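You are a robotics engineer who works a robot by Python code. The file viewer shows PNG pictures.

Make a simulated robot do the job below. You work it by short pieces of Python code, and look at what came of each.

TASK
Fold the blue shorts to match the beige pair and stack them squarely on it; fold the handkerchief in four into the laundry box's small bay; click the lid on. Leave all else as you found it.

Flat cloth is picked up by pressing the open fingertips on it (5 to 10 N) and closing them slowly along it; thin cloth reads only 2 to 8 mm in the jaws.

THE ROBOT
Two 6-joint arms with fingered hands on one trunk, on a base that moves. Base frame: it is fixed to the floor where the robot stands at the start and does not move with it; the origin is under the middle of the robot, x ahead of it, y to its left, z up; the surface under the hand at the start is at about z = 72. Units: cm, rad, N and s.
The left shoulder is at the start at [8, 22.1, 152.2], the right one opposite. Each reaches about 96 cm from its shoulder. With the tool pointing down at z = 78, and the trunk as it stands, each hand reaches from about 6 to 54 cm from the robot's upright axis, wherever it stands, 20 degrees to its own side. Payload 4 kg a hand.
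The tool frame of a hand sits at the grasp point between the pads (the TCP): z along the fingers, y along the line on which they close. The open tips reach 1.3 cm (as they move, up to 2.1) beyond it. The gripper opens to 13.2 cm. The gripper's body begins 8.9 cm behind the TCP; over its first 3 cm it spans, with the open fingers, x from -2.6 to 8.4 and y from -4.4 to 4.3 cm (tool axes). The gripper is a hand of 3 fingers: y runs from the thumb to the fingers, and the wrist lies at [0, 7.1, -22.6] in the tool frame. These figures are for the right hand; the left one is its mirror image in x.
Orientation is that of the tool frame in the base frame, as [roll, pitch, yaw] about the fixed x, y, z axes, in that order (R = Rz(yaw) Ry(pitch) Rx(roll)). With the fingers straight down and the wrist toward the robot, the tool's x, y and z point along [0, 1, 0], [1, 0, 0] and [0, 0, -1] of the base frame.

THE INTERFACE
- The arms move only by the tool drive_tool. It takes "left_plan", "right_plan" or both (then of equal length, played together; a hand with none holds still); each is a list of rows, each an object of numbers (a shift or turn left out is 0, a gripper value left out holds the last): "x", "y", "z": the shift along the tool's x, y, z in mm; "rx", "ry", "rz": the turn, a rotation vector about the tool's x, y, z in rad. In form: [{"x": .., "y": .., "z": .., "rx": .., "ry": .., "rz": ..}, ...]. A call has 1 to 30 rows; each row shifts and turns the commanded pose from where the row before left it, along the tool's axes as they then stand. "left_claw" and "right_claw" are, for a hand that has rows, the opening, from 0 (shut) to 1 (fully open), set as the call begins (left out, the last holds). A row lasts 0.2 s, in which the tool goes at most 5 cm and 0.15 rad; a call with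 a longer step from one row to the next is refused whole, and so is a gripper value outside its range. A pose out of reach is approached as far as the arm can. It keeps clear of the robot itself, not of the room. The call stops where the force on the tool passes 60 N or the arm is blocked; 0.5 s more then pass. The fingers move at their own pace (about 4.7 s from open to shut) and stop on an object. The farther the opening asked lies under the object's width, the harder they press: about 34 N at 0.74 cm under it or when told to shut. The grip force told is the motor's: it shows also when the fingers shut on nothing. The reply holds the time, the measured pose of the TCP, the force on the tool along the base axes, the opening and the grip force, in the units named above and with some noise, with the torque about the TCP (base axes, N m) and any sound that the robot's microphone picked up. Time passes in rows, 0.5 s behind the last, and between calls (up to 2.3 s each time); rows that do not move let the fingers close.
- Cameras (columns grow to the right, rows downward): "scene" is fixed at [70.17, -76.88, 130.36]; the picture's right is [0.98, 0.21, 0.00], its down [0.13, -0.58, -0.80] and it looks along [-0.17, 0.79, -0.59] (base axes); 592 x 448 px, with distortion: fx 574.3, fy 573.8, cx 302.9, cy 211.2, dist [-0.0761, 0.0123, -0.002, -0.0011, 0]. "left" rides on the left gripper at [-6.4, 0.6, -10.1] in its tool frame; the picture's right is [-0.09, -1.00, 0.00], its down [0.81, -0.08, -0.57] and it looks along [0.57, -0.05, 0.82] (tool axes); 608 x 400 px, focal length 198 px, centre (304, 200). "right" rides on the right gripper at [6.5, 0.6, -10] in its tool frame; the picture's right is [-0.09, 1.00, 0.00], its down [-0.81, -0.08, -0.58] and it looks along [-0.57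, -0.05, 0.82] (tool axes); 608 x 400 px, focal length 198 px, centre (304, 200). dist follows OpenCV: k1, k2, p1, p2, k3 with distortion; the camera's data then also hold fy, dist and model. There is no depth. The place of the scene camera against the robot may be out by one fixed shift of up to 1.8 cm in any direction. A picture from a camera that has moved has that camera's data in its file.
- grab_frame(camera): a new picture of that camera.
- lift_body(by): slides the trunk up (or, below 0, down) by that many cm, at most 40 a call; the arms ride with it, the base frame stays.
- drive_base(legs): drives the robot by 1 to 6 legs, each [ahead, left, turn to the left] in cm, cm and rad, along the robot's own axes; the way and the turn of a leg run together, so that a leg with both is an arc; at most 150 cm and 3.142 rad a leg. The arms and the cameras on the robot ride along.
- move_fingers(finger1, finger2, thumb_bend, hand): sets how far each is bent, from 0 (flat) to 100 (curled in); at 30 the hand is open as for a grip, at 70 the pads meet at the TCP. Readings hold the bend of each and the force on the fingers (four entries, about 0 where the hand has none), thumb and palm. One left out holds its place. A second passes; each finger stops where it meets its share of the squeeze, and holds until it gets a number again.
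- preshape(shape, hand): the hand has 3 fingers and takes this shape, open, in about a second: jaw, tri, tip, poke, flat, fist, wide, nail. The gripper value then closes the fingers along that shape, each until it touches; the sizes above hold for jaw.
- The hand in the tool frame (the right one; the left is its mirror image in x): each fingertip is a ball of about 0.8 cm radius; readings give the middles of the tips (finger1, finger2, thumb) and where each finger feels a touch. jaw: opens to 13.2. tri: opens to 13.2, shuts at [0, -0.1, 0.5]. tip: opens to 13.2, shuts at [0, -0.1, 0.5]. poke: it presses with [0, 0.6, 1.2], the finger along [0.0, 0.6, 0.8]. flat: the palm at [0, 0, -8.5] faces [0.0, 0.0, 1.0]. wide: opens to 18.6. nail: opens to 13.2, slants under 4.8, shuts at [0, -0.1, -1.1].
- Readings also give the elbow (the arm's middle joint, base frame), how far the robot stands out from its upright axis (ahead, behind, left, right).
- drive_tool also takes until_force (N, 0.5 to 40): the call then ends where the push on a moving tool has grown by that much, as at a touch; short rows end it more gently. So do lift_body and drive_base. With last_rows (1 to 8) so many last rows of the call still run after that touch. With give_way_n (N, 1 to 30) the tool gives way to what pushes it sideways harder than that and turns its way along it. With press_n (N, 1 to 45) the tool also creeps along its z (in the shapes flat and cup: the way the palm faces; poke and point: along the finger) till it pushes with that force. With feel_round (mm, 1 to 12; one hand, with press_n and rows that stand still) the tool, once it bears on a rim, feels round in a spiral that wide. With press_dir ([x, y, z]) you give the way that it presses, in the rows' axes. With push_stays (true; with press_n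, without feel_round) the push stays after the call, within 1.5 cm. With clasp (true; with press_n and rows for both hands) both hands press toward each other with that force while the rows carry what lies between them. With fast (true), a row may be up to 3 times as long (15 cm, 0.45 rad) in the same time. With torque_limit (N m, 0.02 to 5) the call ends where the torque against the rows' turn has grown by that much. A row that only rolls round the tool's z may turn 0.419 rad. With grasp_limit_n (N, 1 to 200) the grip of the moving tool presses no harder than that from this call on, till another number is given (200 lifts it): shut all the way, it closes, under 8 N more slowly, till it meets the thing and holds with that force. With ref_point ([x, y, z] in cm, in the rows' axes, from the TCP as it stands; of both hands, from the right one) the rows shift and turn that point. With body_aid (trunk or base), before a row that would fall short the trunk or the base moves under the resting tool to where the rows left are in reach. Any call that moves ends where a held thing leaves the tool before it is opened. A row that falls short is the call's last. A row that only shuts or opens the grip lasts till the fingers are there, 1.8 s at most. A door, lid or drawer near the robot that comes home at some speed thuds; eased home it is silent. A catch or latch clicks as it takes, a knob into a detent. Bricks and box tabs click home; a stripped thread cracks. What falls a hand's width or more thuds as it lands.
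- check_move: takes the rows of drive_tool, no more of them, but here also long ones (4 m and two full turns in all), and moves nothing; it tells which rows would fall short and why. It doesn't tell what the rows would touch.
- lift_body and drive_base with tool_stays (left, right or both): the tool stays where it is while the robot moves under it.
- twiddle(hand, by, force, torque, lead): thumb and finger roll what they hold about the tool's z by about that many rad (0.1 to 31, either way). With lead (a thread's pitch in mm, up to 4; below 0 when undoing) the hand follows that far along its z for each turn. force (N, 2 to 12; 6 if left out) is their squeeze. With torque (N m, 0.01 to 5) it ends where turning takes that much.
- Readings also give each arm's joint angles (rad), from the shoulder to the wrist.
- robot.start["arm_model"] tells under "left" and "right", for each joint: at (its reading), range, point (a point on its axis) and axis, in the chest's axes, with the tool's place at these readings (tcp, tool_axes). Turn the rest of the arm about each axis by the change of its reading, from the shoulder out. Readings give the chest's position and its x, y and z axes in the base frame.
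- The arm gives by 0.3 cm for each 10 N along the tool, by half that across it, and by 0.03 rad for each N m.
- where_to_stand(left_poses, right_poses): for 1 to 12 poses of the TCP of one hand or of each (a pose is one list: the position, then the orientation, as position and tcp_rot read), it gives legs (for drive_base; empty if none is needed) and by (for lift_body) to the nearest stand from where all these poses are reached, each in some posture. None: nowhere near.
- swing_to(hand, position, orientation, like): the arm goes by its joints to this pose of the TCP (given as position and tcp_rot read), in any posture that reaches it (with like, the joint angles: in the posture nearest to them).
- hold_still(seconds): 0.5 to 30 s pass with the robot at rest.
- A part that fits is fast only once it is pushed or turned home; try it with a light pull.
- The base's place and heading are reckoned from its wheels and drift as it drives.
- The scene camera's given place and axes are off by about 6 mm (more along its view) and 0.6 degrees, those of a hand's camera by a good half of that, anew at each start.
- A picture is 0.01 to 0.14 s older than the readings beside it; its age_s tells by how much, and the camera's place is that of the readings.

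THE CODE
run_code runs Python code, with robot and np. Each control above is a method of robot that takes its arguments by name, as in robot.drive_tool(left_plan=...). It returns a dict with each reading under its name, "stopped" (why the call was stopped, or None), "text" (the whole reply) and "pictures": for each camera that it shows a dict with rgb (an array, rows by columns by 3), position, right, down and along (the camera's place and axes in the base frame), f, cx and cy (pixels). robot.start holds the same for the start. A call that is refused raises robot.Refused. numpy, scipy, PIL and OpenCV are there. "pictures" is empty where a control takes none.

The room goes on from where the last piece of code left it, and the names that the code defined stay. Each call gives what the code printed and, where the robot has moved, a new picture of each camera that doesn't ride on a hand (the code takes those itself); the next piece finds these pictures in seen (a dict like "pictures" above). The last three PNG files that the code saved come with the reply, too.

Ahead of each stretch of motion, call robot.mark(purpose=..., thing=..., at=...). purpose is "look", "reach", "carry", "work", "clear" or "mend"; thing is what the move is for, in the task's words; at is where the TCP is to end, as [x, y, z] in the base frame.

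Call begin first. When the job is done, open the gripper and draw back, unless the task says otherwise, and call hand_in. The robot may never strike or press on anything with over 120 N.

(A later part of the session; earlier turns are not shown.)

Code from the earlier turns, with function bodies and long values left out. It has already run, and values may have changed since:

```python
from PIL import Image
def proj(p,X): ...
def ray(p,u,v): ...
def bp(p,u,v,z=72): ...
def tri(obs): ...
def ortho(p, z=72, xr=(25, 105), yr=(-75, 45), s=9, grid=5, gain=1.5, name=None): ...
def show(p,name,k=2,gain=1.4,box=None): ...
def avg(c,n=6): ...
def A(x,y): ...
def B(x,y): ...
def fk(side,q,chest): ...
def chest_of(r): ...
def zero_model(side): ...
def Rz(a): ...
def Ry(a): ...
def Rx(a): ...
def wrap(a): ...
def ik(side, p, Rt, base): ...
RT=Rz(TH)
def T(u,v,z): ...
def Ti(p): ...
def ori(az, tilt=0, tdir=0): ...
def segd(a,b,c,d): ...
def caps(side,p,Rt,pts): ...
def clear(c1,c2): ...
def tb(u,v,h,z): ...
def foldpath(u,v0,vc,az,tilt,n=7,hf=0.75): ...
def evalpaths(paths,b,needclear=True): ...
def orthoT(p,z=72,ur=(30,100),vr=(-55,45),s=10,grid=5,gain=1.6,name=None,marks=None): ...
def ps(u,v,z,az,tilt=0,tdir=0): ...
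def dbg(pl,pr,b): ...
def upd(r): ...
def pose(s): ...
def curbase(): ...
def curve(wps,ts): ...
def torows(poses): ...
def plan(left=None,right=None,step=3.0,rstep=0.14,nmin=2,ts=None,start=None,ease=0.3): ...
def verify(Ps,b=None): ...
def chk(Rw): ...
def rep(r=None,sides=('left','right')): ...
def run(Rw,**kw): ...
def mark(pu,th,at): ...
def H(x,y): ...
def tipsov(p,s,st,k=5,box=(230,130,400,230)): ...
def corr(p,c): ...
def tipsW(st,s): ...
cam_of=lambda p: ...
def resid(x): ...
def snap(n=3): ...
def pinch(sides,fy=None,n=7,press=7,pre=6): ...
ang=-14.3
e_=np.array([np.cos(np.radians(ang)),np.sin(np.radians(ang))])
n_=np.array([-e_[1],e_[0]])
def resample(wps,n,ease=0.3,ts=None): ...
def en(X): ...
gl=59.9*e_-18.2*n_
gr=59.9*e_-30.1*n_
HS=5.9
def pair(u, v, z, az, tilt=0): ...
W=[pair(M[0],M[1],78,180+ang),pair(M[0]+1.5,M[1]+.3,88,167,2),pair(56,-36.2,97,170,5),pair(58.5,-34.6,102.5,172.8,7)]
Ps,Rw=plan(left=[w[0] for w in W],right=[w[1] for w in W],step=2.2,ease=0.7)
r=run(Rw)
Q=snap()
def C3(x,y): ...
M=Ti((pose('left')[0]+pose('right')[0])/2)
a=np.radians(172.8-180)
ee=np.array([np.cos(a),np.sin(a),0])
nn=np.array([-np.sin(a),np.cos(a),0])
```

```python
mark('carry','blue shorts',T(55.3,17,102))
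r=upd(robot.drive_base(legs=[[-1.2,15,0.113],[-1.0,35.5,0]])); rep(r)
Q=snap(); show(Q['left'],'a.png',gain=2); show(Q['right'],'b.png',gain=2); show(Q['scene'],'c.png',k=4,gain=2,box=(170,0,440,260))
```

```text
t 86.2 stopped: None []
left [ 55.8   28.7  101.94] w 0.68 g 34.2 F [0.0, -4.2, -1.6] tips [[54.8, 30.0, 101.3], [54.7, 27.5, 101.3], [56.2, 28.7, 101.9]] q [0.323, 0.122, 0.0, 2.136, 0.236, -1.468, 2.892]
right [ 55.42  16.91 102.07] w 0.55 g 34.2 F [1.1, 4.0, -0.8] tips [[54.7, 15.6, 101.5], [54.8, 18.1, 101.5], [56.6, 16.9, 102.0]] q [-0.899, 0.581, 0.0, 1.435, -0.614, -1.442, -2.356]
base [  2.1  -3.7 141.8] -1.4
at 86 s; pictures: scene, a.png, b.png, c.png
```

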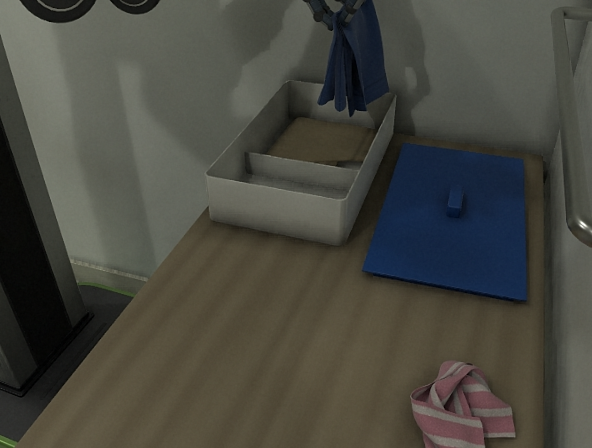

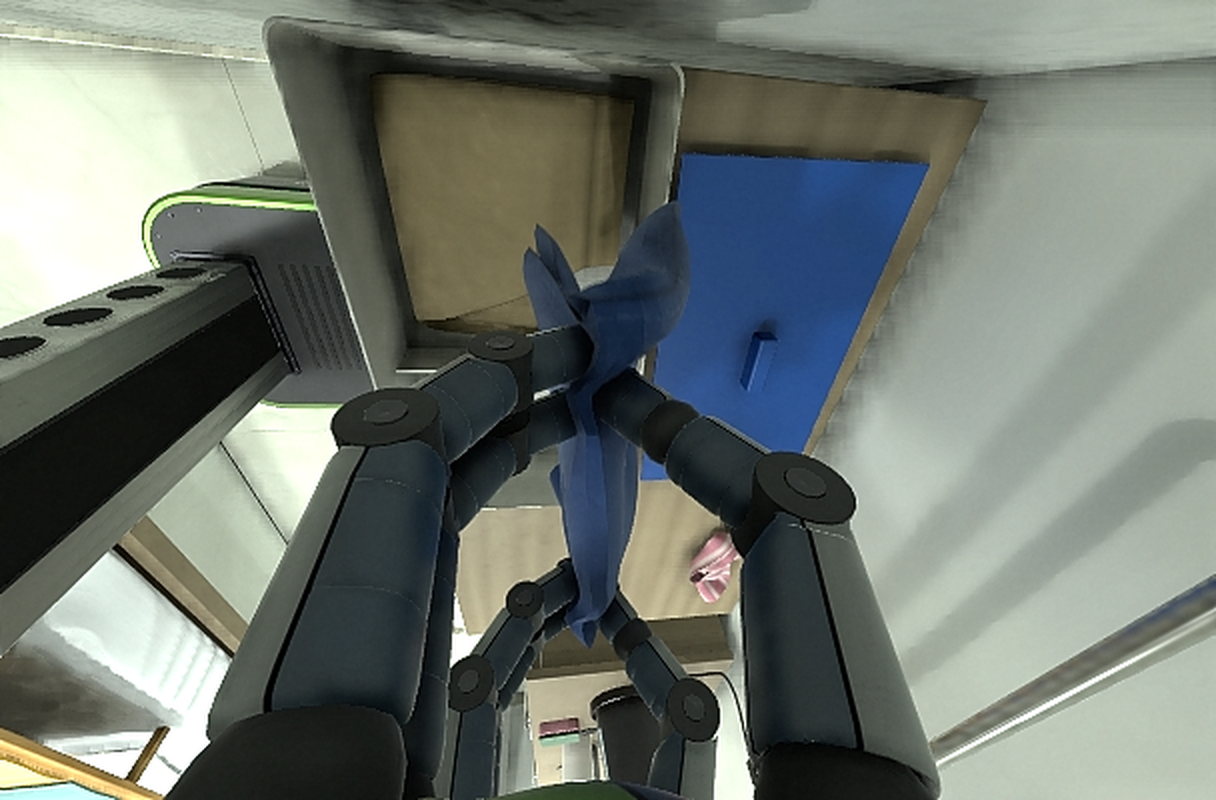

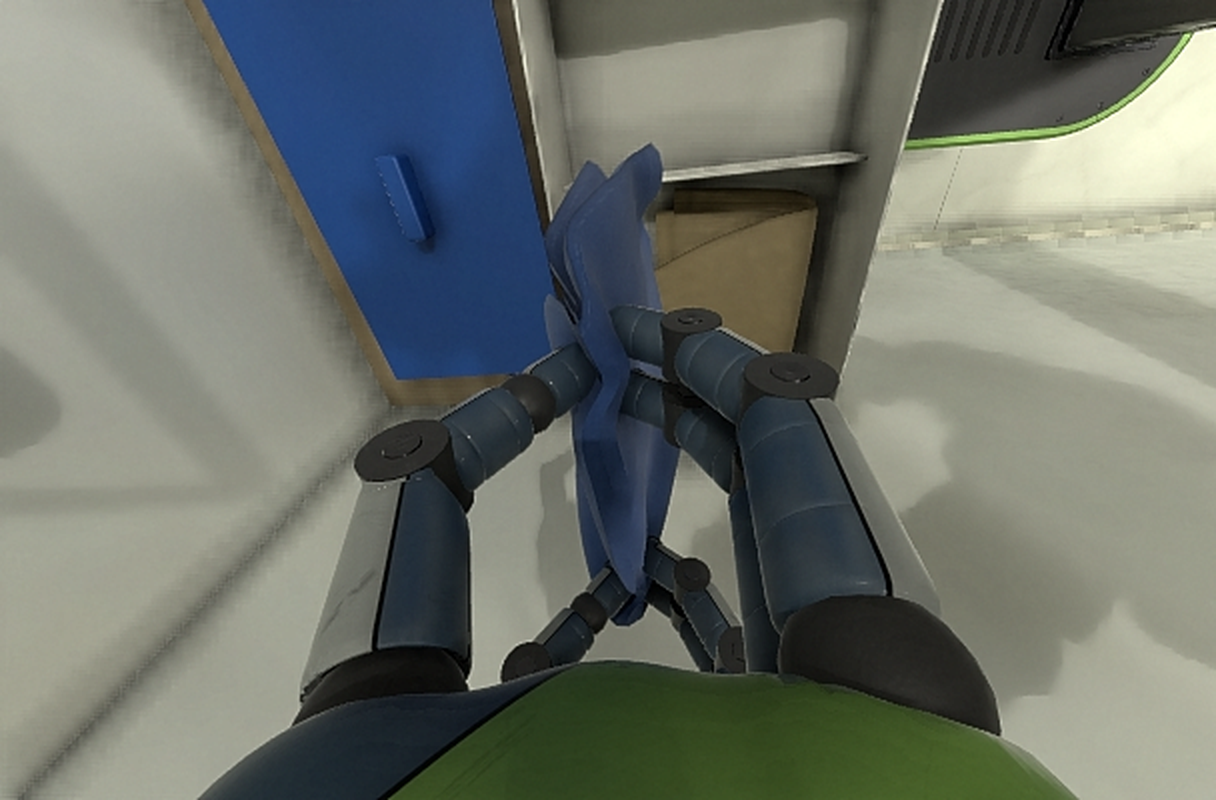

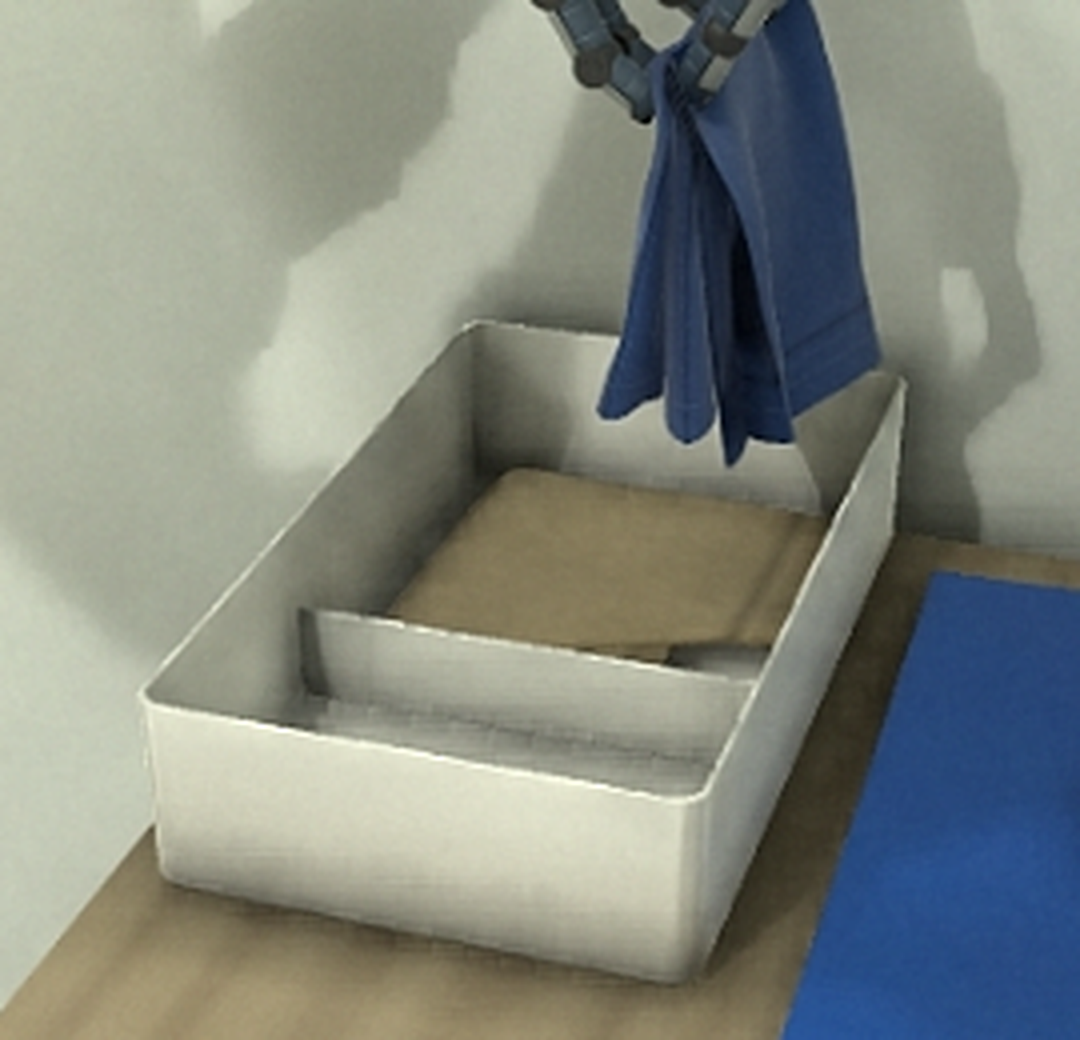

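```python
Image.fromarray(np.hstack([orthoT(Q[s],z=81.3,ur=(35,67),vr=(-4,44),s=14,grid=2,gain=1.8) for s in ('left','right')])).save('a.png')
Image.fromarray(np.hstack([orthoT(Q[s],z=73.6,ur=(35,67),vr=(8,42),s=20,grid=2,gain=2.2) for s in ('left','right')])).save('b.png')
print('table corner',Ti(bp(Q['left'],*H(986,101),72)),Ti(bp(Q['right'],*H(392,404),72)))
# room corner: vertical line seen by both hand cameras and the scene camera
for c,uvs in [('left',[H(1000,77),H(1200,58)]),('right',[H(345,452),H(60,755)]),('scene',[(380+1078/6,100+180/6),(380+1012/6,100+410/6)])]:
    o=Ti(Q[c]['position']); print(c,o,[np.degrees(np.arctan2(*Ti(ray(Q[c],*uv))[[1,0]])) for uv in uvs])
print('skirting',[Ti(bp(Q['left'],*H(*uv),0)) for uv in [(10,40),(250,62)]])
```

```text
table corner [92.71  39.301 72.   ] [92.965 39.428 72.   ]
left [ 54.239  35.118 111.777] [np.float64(8.613247444832645), np.float64(8.50718225612911)]
right [ 53.339  10.108 112.675] [np.float64(36.441616522236636), np.float64(36.8642548586338)]
scene [ 77.694 -69.774 130.432] [np.float64(80.68592308726872), np.float64(80.67477045617278)]
skirting [array([-45.186,  41.181,   0.   ]), array([-5.067, 41.193,  0.   ])]
at 86 s; pictures: a.png, b.png
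```

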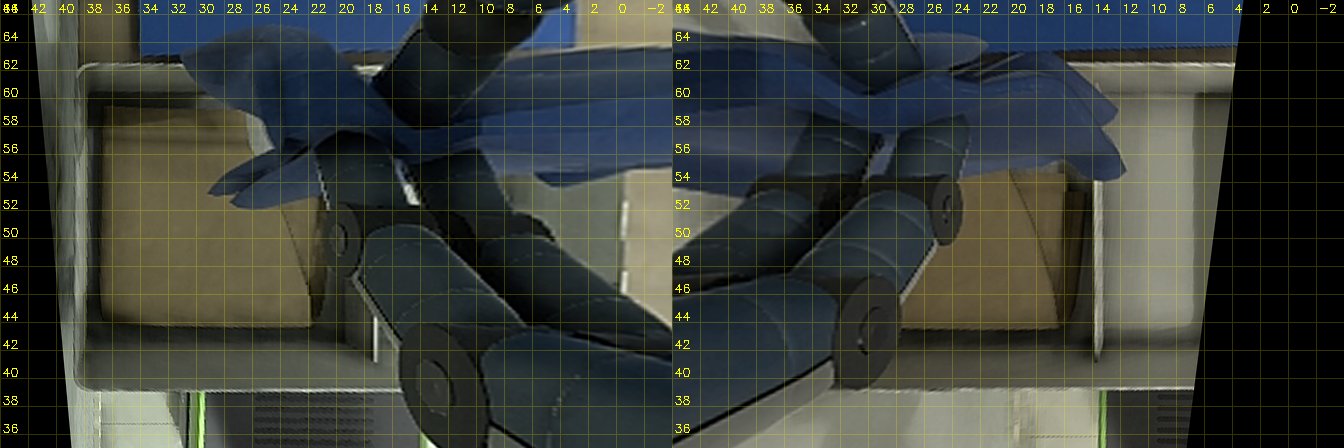

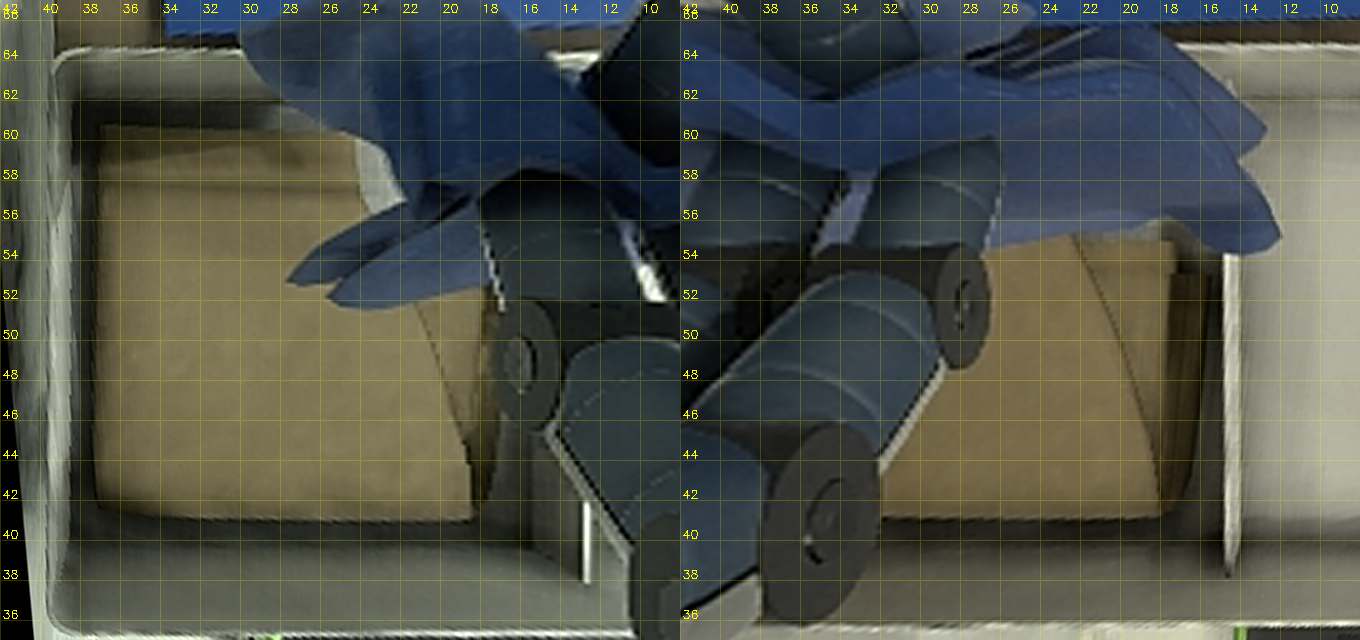

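```python
HS=5.78
def pair2(u,v,z,tilt,side=3):
    Rs=RT@Rx(np.radians(side))@RT.T
    return [(p,Rs@Rm) for p,Rm in pair(u,v,z,180,tilt)]
print(Ti(pair2(0,0,0,0)[0][1]@[0,0,-10]))
W=[pair2(53.6,25.8,100.5,9,2),pair2(53.6,26.3,96,12),pair2(54.2,26.3,89.8,16)]
Ps,Rw=plan(left=[w[0] for w in W],right=[w[1] for w in W],step=1.3,ease=0.7); verify(Ps); chk(Rw)
mark('carry','blue shorts',W[-1][1][0])
r=run(Rw); rep(r)
Q=snap(); show(Q['left'],'a.png',gain=2); show(Q['right'],'b.png',gain=2); show(Q['scene'],'c.png',k=5,gain=2,box=(190,20,430,230))
```

```text
[ 0.    -0.523  9.986]
rows 19 margin {'left': (0.1, 0, [0.32, 0.12, 0.0, 2.12, 0.23, -1.46, 2.9]), 'right': (0.57, 0, [-0.89, 0.58, 0.0, 1.42, -0.61, -1.43, -2.36])} clear -1.4
every row is in reach
left fingertips at the last pose, as now bent (base frame): [[56.2, 27.8, 89.2], [55.9, 25.4, 89.0], [57.4, 26.4, 89.9]]
right fingertips at the last pose, as now bent (base frame): [[55.3, 13.9, 89.1], [55.5, 16.2, 89.2], [57.0, 14.8, 90.0]]
t 91.6 stopped: None []
left [54.18 31.89 89.86] w 0.68 g 33.4 F [-0.1, -1.4, -0.8] tips [[53.3, 33.2, 89.2], [53.2, 30.7, 89.0], [54.6, 31.9, 89.9]] q [0.429, -0.113, 0.0, 1.96, 0.377, -0.935, 2.632]
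right [54.18 20.32 89.81] w 0.55 g 34.2 F [1.6, 1.6, -0.1] tips [[53.6, 19.1, 89.0], [53.7, 21.5, 89.2], [55.3, 20.3, 89.9]] q [-0.988, 0.503, 0.0, 1.148, -0.838, -1.1, -1.976]
base [  2.   -4.3 141.8] -1.4
at 92 s; pictures: scene, a.png, b.png, c.png
```

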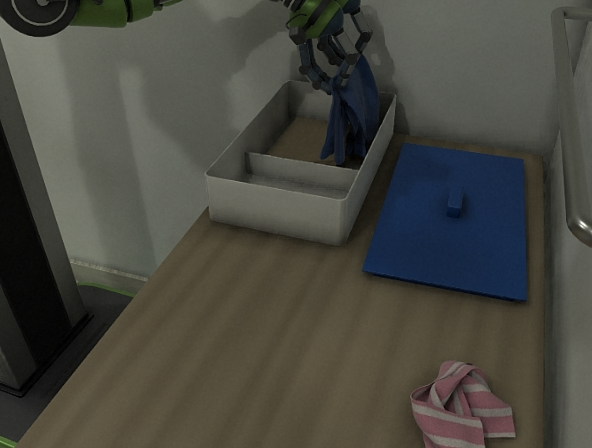

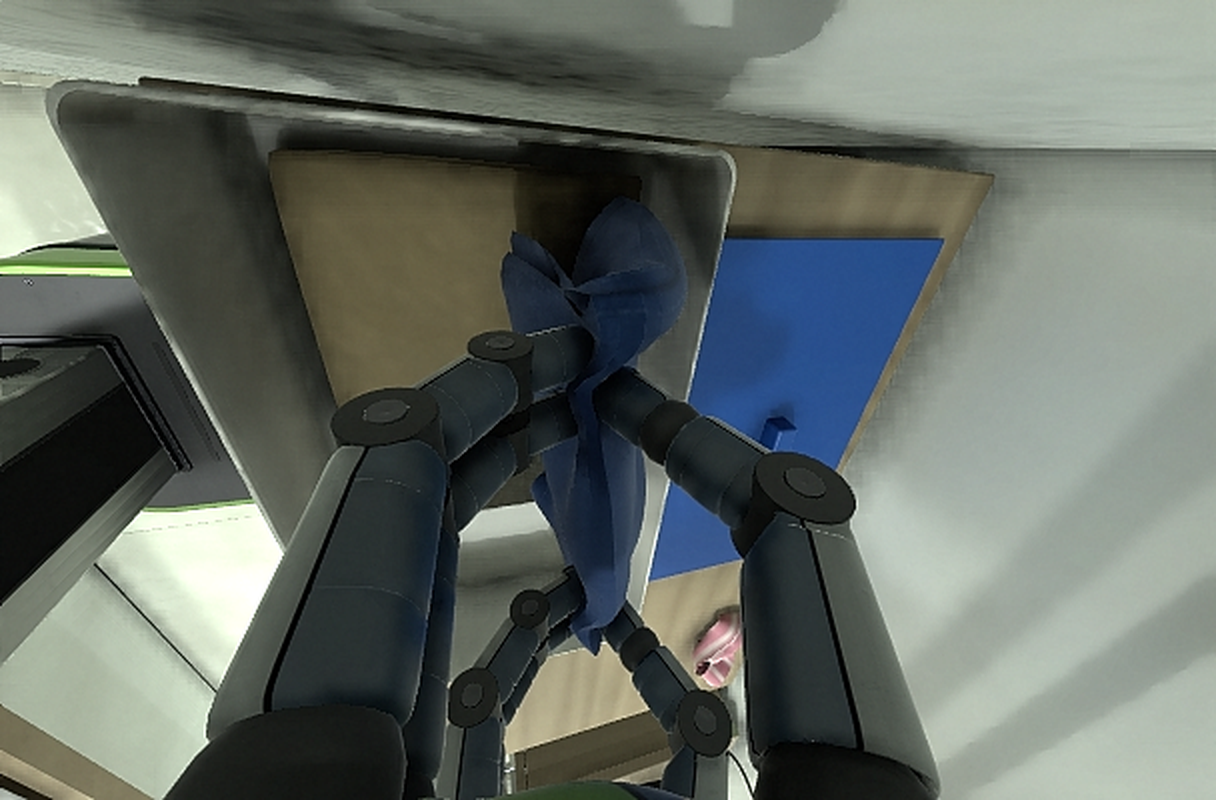

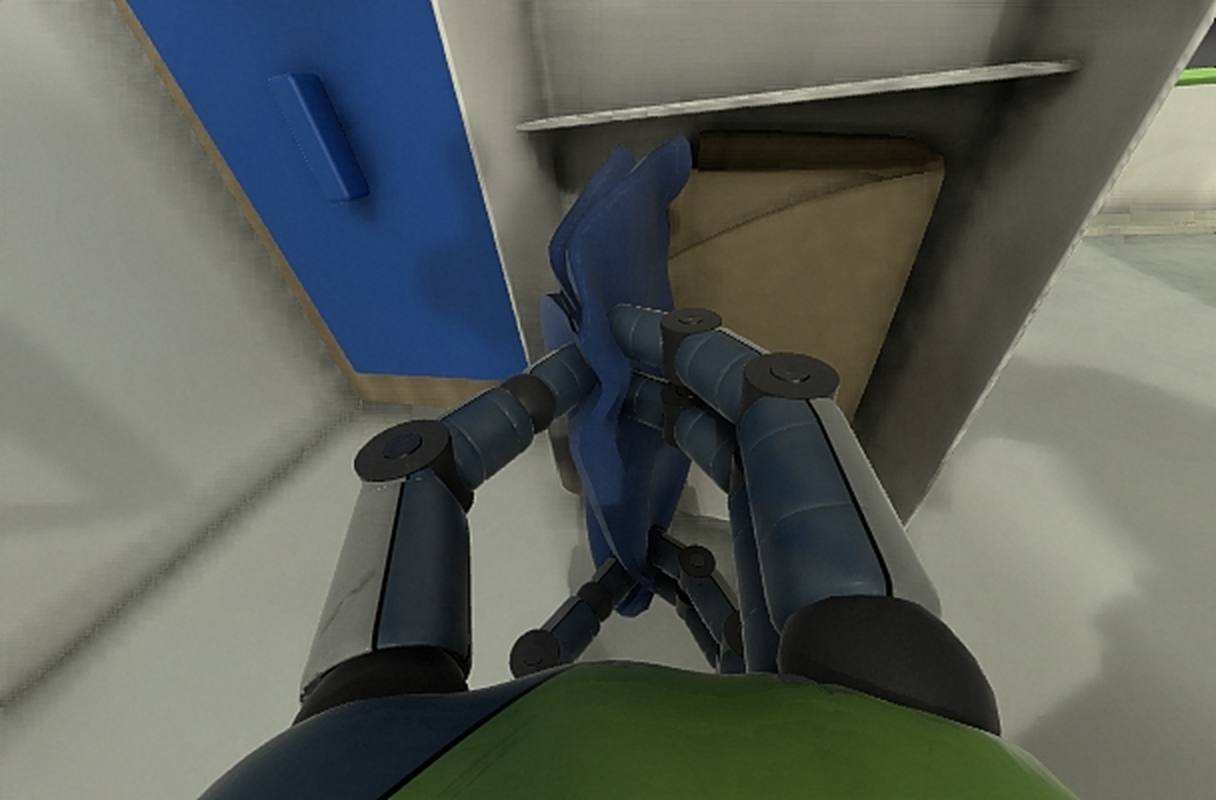

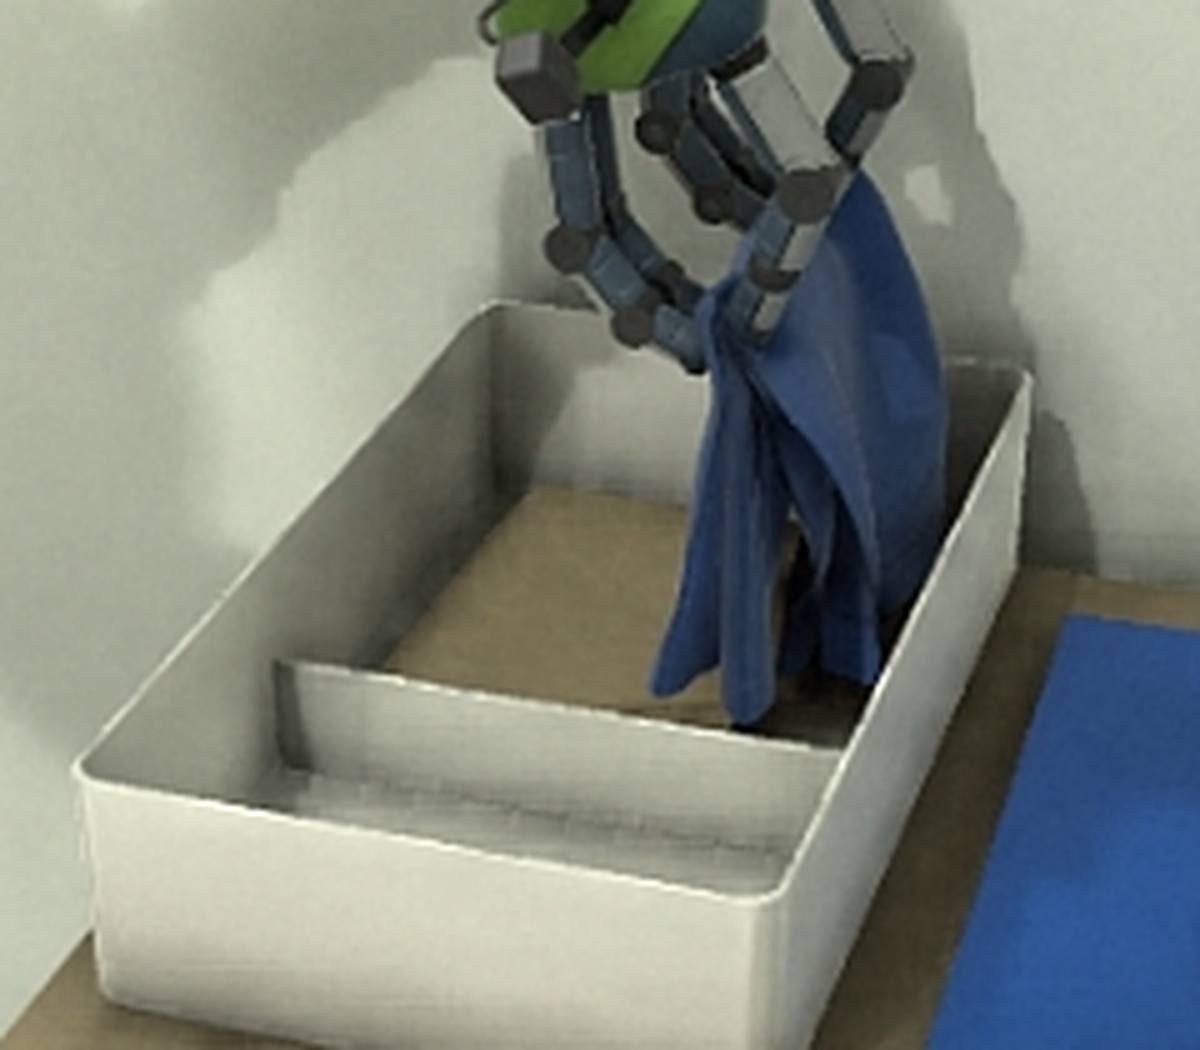

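```python
W=[pair2(52.2,26.5,89.5,4),pair2(51.6,26.5,88.6,-6),pair2(52.8,26.5,87.0,-8)]
Ps,Rw=plan(left=[w[0] for w in W],right=[w[1] for w in W],step=0.9,rstep=0.06,ease=0.5); verify(Ps); chk(Rw)
mark('work','blue shorts',W[-1][1][0])
r=run(Rw); rep(r)
Q=snap(); show(Q['left'],'a.png',gain=2); show(Q['right'],'b.png',gain=2); show(Q['scene'],'c.png',k=5,gain=2,box=(190,20,430,230))
```

```text
rows 10 margin {'left': (0.21, 10, [0.36, 0.09, 0.0, 1.76, 0.14, -1.3, 2.79]), 'right': (0.48, 10, [-0.88, 0.69, 0.0, 0.84, -0.42, -1.15, -2.17])} clear -1.5
every row is in reach
left fingertips at the last pose, as now bent (base frame): [[54.7, 28.3, 86.7], [54.3, 25.9, 86.6], [56.1, 27.0, 86.9]]
right fingertips at the last pose, as now bent (base frame): [[53.7, 14.4, 86.6], [54.1, 16.8, 86.7], [55.7, 15.4, 86.7]]
t 95.0 stopped: None []
left [52.83 32.24 87.05] w 0.65 g 33.9 F [-0.3, -0.7, -0.3] tips [[51.7, 33.5, 86.8], [51.6, 31.0, 86.6], [53.2, 32.3, 86.9]] q [0.365, 0.079, 0.0, 1.773, 0.148, -1.304, 2.786]
right [52.87 20.73 87.04] w 0.6 g 33.8 F [0.9, -0.2, -0.6] tips [[52.1, 19.5, 86.5], [52.1, 22.0, 86.8], [53.9, 20.7, 86.7]] q [-0.887, 0.677, 0.0, 0.876, -0.422, -1.159, -2.164]
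base [  2.1  -4.2 141.8] -1.4
at 95 s; pictures: scene, a.png, b.png, c.png
```

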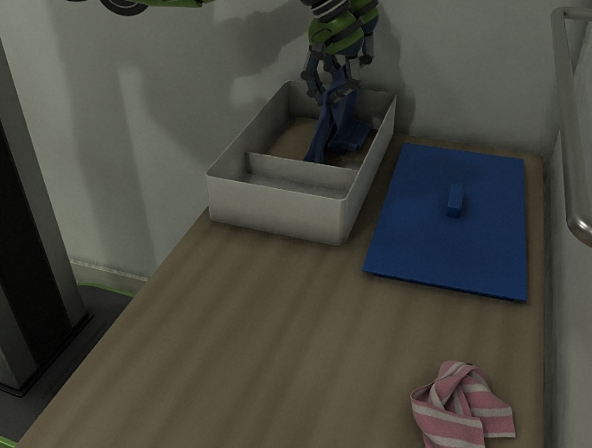

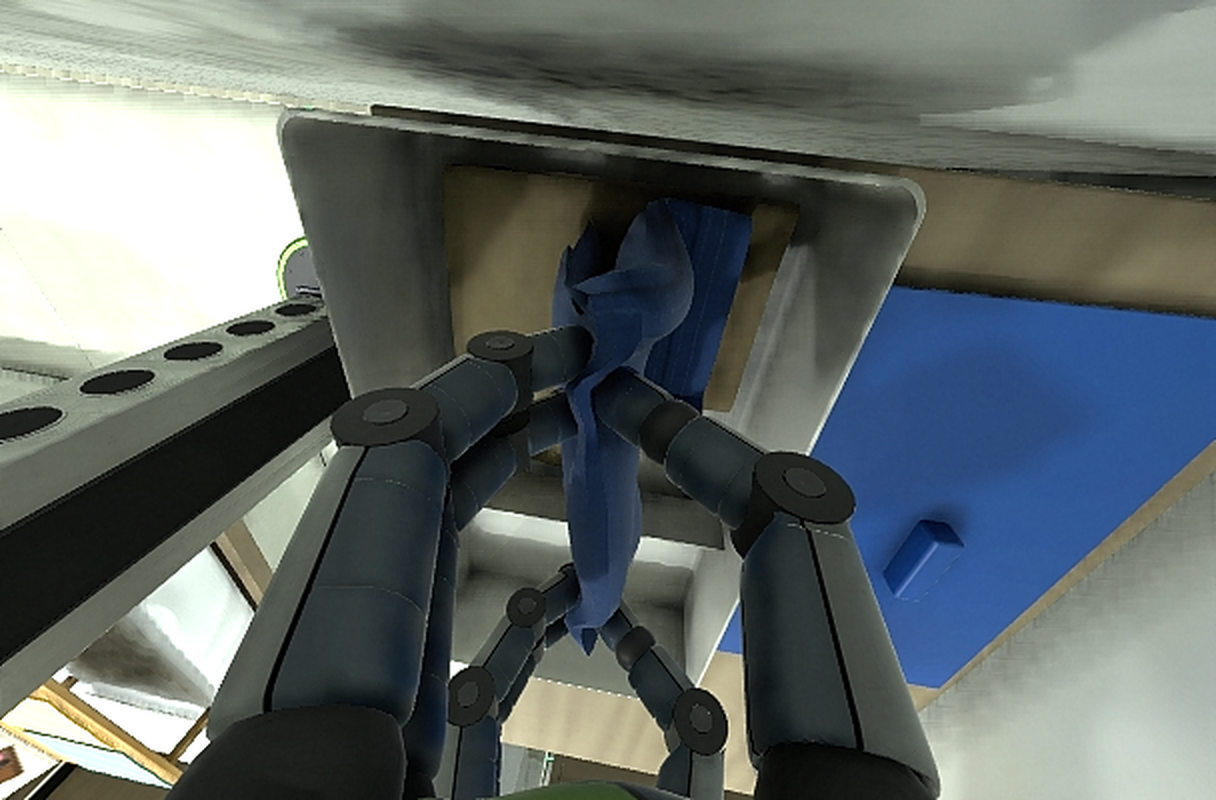

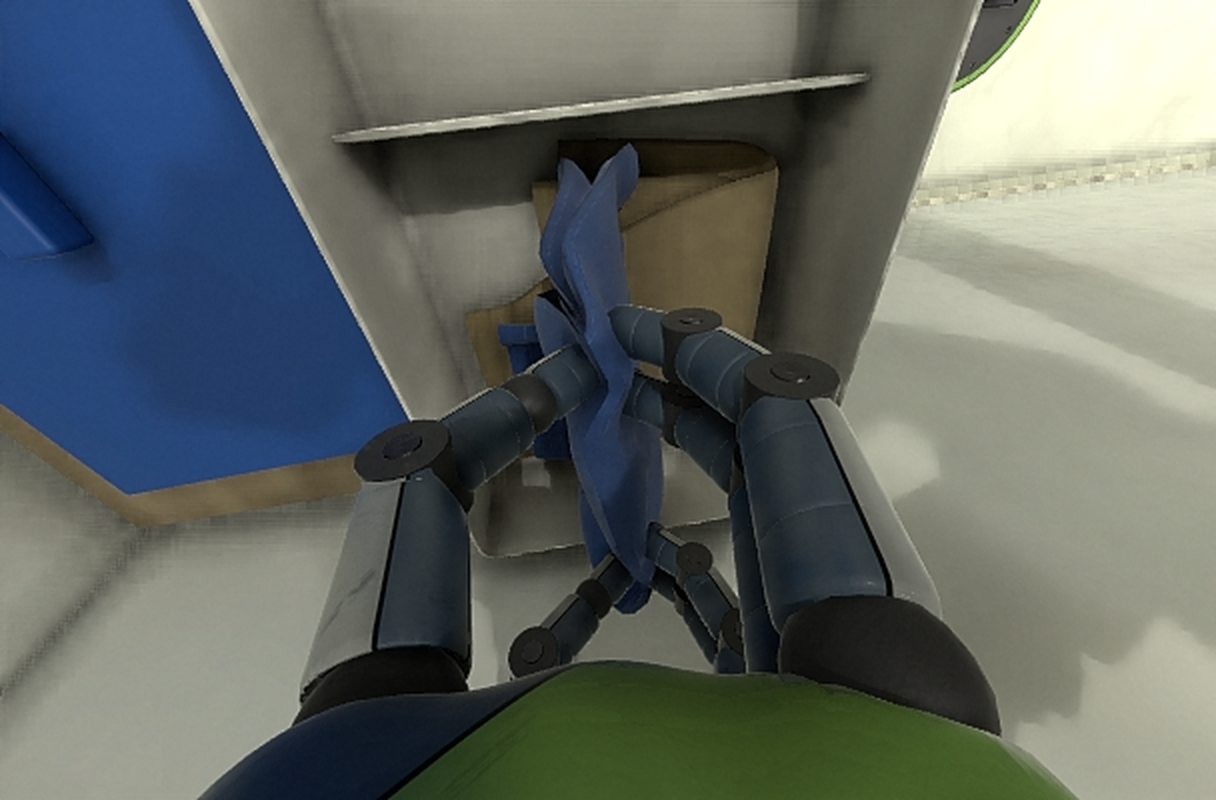

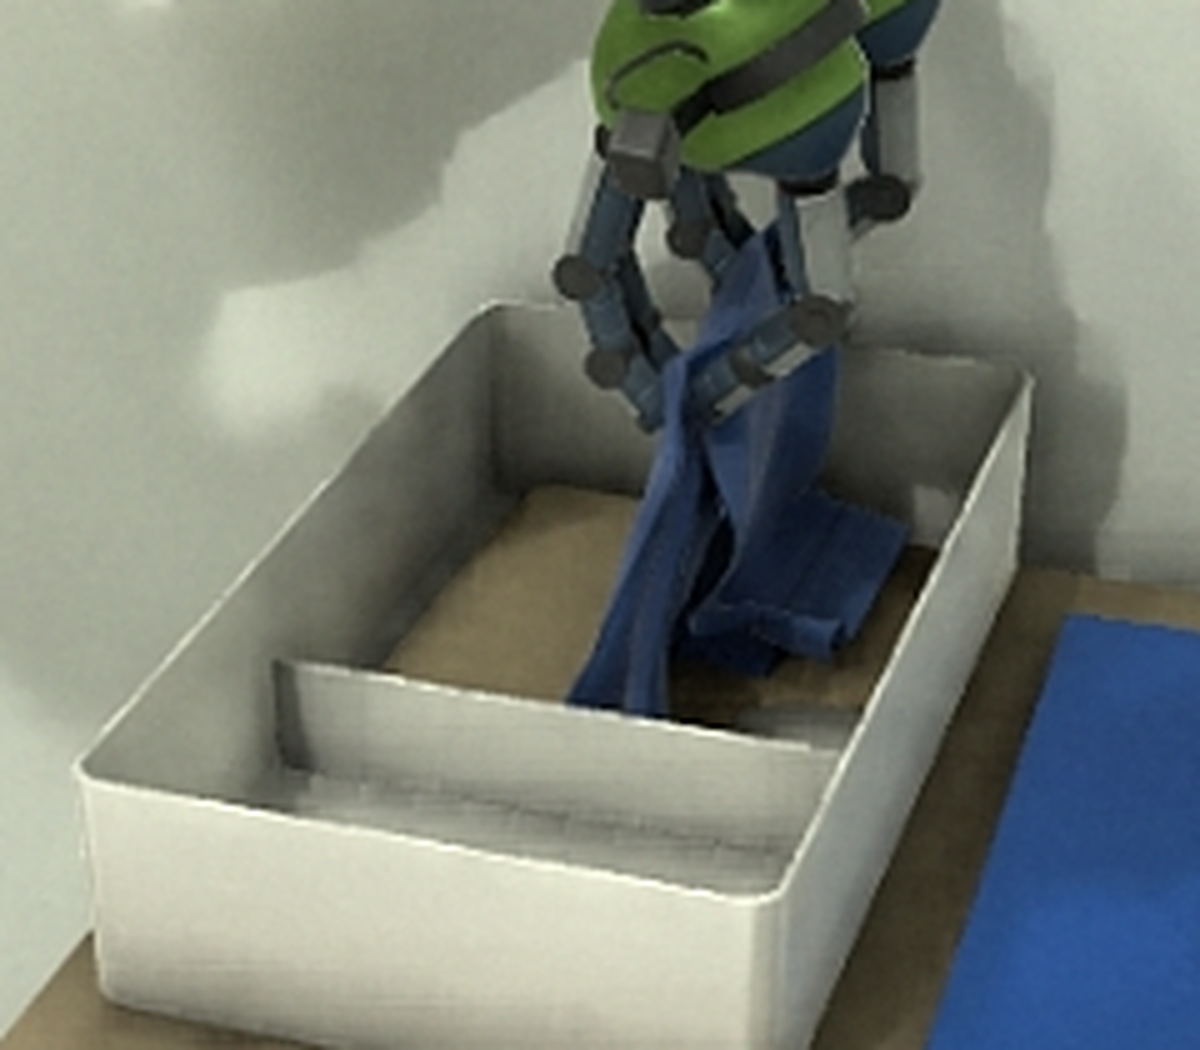

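```python
def C5(x,y): return (190+x/5-.5,20+y/5-.5)
print('blue waist c',Ti(bp(Q['left'],*H(752,214),73.6)),'beige',Ti(bp(Q['left'],*H(798,205),73.2)),'hems',Ti(bp(Q['right'],*H(630,145),74.8)),Ti(bp(Q['right'],*H(562,158),74.3)))
W=[pair2(53.8,26.5,90.2,-8),pair2(55.6,26.6,92.4,-7),pair2(57.3,26.6,91.8,-6),pair2(56.7,26.6,89.3,-6),pair2(55.9,26.6,87.0,-6)]
Ps,Rw=plan(left=[w[0] for w in W],right=[w[1] for w in W],step=1.0,rstep=0.06,ease=0.4); verify(Ps); chk(Rw)
mark('mend','blue shorts',W[-1][1][0])
r=run(Rw); rep(r)
Q=snap(); show(Q['left'],'a.png',gain=2); show(Q['right'],'b.png',gain=2); show(Q['scene'],'c.png',k=5,gain=2,box=(190,20,430,230))
```

```text
blue waist c [58.413 36.476 73.6  ] beige [60.689 37.108 73.2  ] hems [49.689 16.036 74.8  ] [53.052 16.292 74.3  ]
rows 19 margin {'left': (0.17, 10, [0.34, 0.19, 0.0, 1.78, 0.13, -1.4, 2.83]), 'right': (0.34, 19, [-0.86, 0.76, 0.0, 0.7, -0.46, -1.06, -2.15])} clear -1.4
every row is in reach
left fingertips at the last pose, as now bent (base frame): [[57.8, 28.1, 86.7], [57.4, 25.8, 86.6], [59.2, 26.8, 86.8]]
right fingertips at the last pose, as now bent (base frame): [[56.8, 14.2, 86.5], [57.0, 16.6, 86.7], [58.7, 15.2, 86.7]]
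t 99.2 stopped: None []
left [55.92 32.42 87.01] w 0.65 g 34.0 F [1.0, -2.1, 0.2] tips [[54.8, 33.7, 86.7], [54.7, 31.2, 86.6], [56.3, 32.4, 86.8]] q [0.346, 0.141, 0.0, 1.691, 0.143, -1.258, 2.798]
right [55.9  20.81 87.02] w 0.6 g 33.9 F [0.7, 1.6, -0.5] tips [[55.1, 19.6, 86.5], [55.1, 22.1, 86.7], [57.0, 20.8, 86.7]] q [-0.857, 0.757, 0.0, 0.726, -0.449, -1.07, -2.159]
base [  2.1  -4.2 141.8] -1.4
at 99 s; pictures: scene, a.png, b.png, c.png
```

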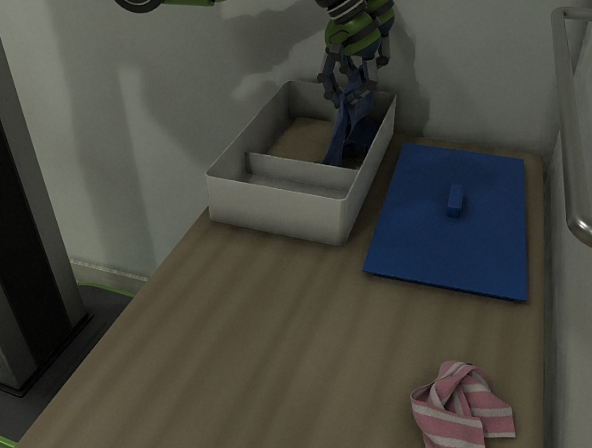

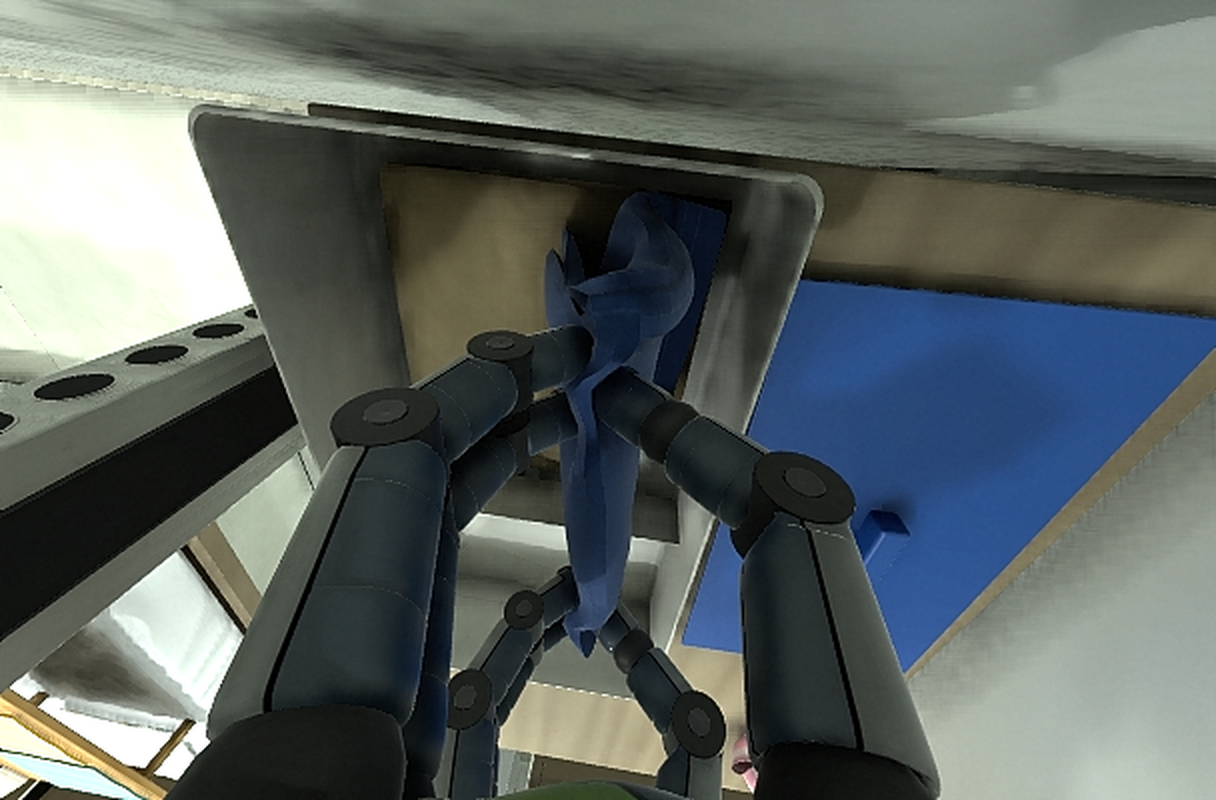

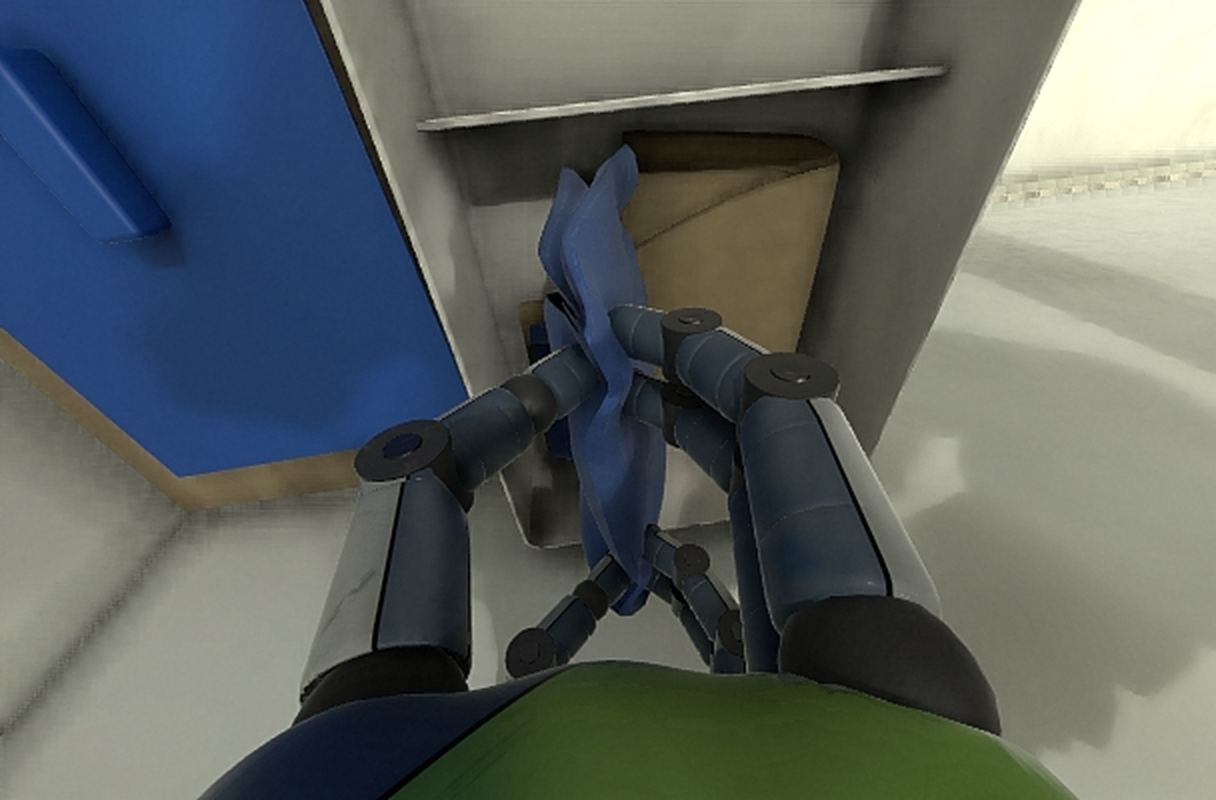

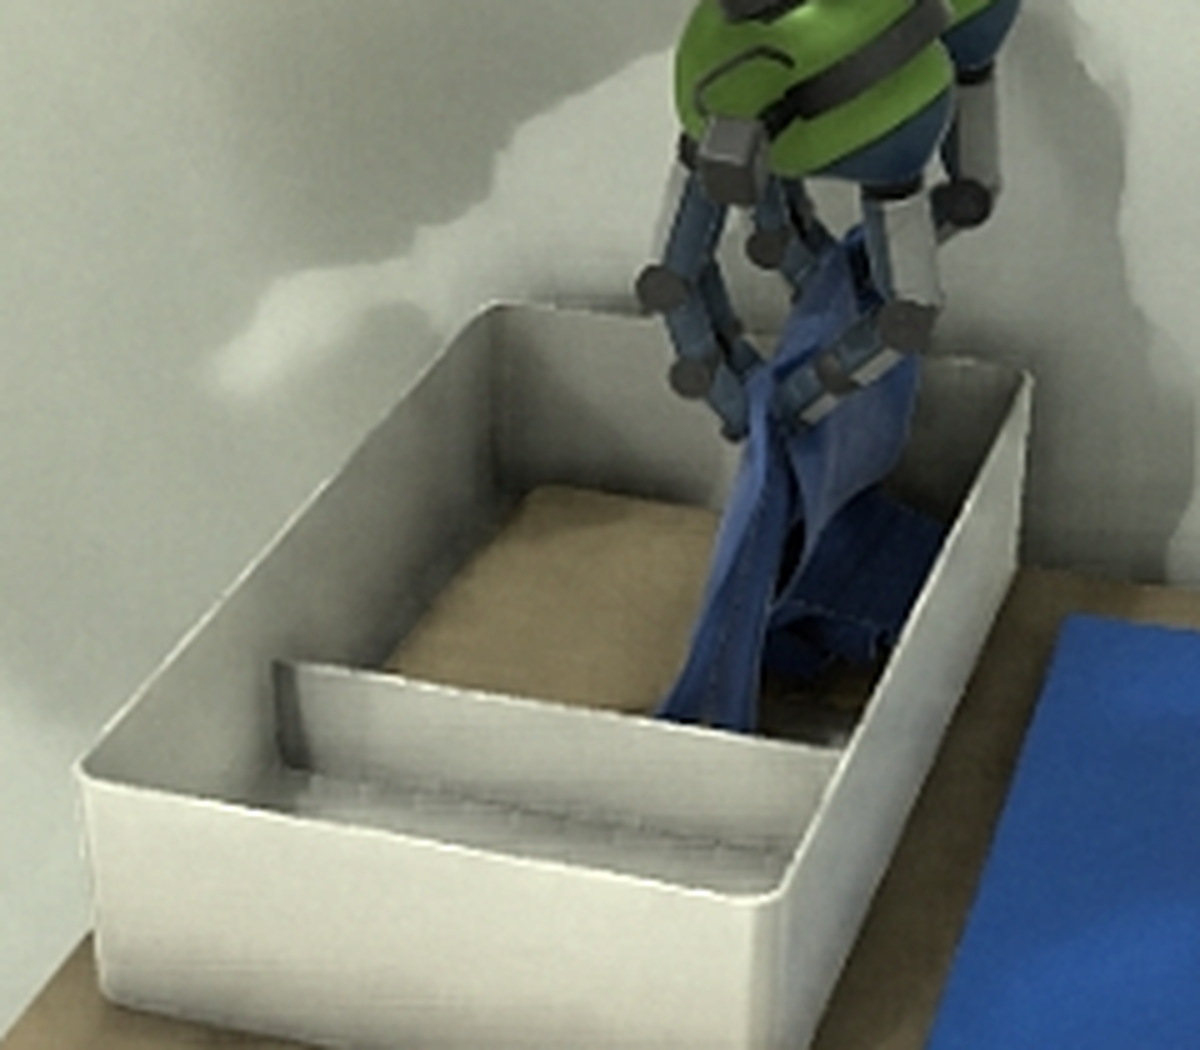

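```python
W=[pair2(55.8,26.6,85.2,-6),pair2(53.8,26.6,84.6,-4),pair2(50.5,26.6,84.2,2),pair2(48.2,26.6,82.6,12),pair2(46.7,26.6,79.9,23)]
Ps,Rw=plan(left=[w[0] for w in W],right=[w[1] for w in W],step=0.9,rstep=0.06,ease=0.4); verify(Ps); chk(Rw)
mark('work','blue shorts',W[-1][1][0])
r=run(Rw); rep(r)
Q=snap(); show(Q['left'],'a.png',gain=2); show(Q['right'],'b.png',gain=2); show(Q['scene'],'c.png',k=5,gain=2,box=(190,20,430,230))
```

```text
rows 20 margin {'left': (0.2, 0, [0.34, 0.15, 0.0, 1.68, 0.14, -1.25, 2.8]), 'right': (0.25, 4, [-0.86, 0.78, 0.0, 0.61, -0.48, -0.99, -2.1])} clear -1.5
every row is in reach
left fingertips at the last pose, as now bent (base frame): [[48.9, 29.0, 79.0], [48.6, 26.6, 78.8], [50.0, 27.6, 79.9]]
right fingertips at the last pose, as now bent (base frame): [[47.9, 15.1, 79.1], [48.2, 17.5, 79.2], [49.6, 16.1, 80.1]]
t 103.9 stopped: None []
left [46.62 32.41 79.81] w 0.65 g 33.6 F [-0.8, -2.2, -1.2] tips [[45.8, 33.7, 79.0], [45.8, 31.2, 78.8], [47.0, 32.4, 79.9]] q [0.604, -0.333, 0.0, 1.803, 0.895, -0.634, 2.021]
right [46.7  20.85 79.85] w 0.6 g 34.1 F [0.9, 2.4, -0.3] tips [[46.2, 19.6, 79.0], [46.3, 22.0, 79.2], [47.8, 20.8, 80.1]] q [-1.154, 0.428, 0.0, 0.92, -1.157, -1.056, -1.513]
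base [  1.9  -4.3 141.8] -1.4
at 104 s; pictures: scene, a.png, b.png, c.png
```

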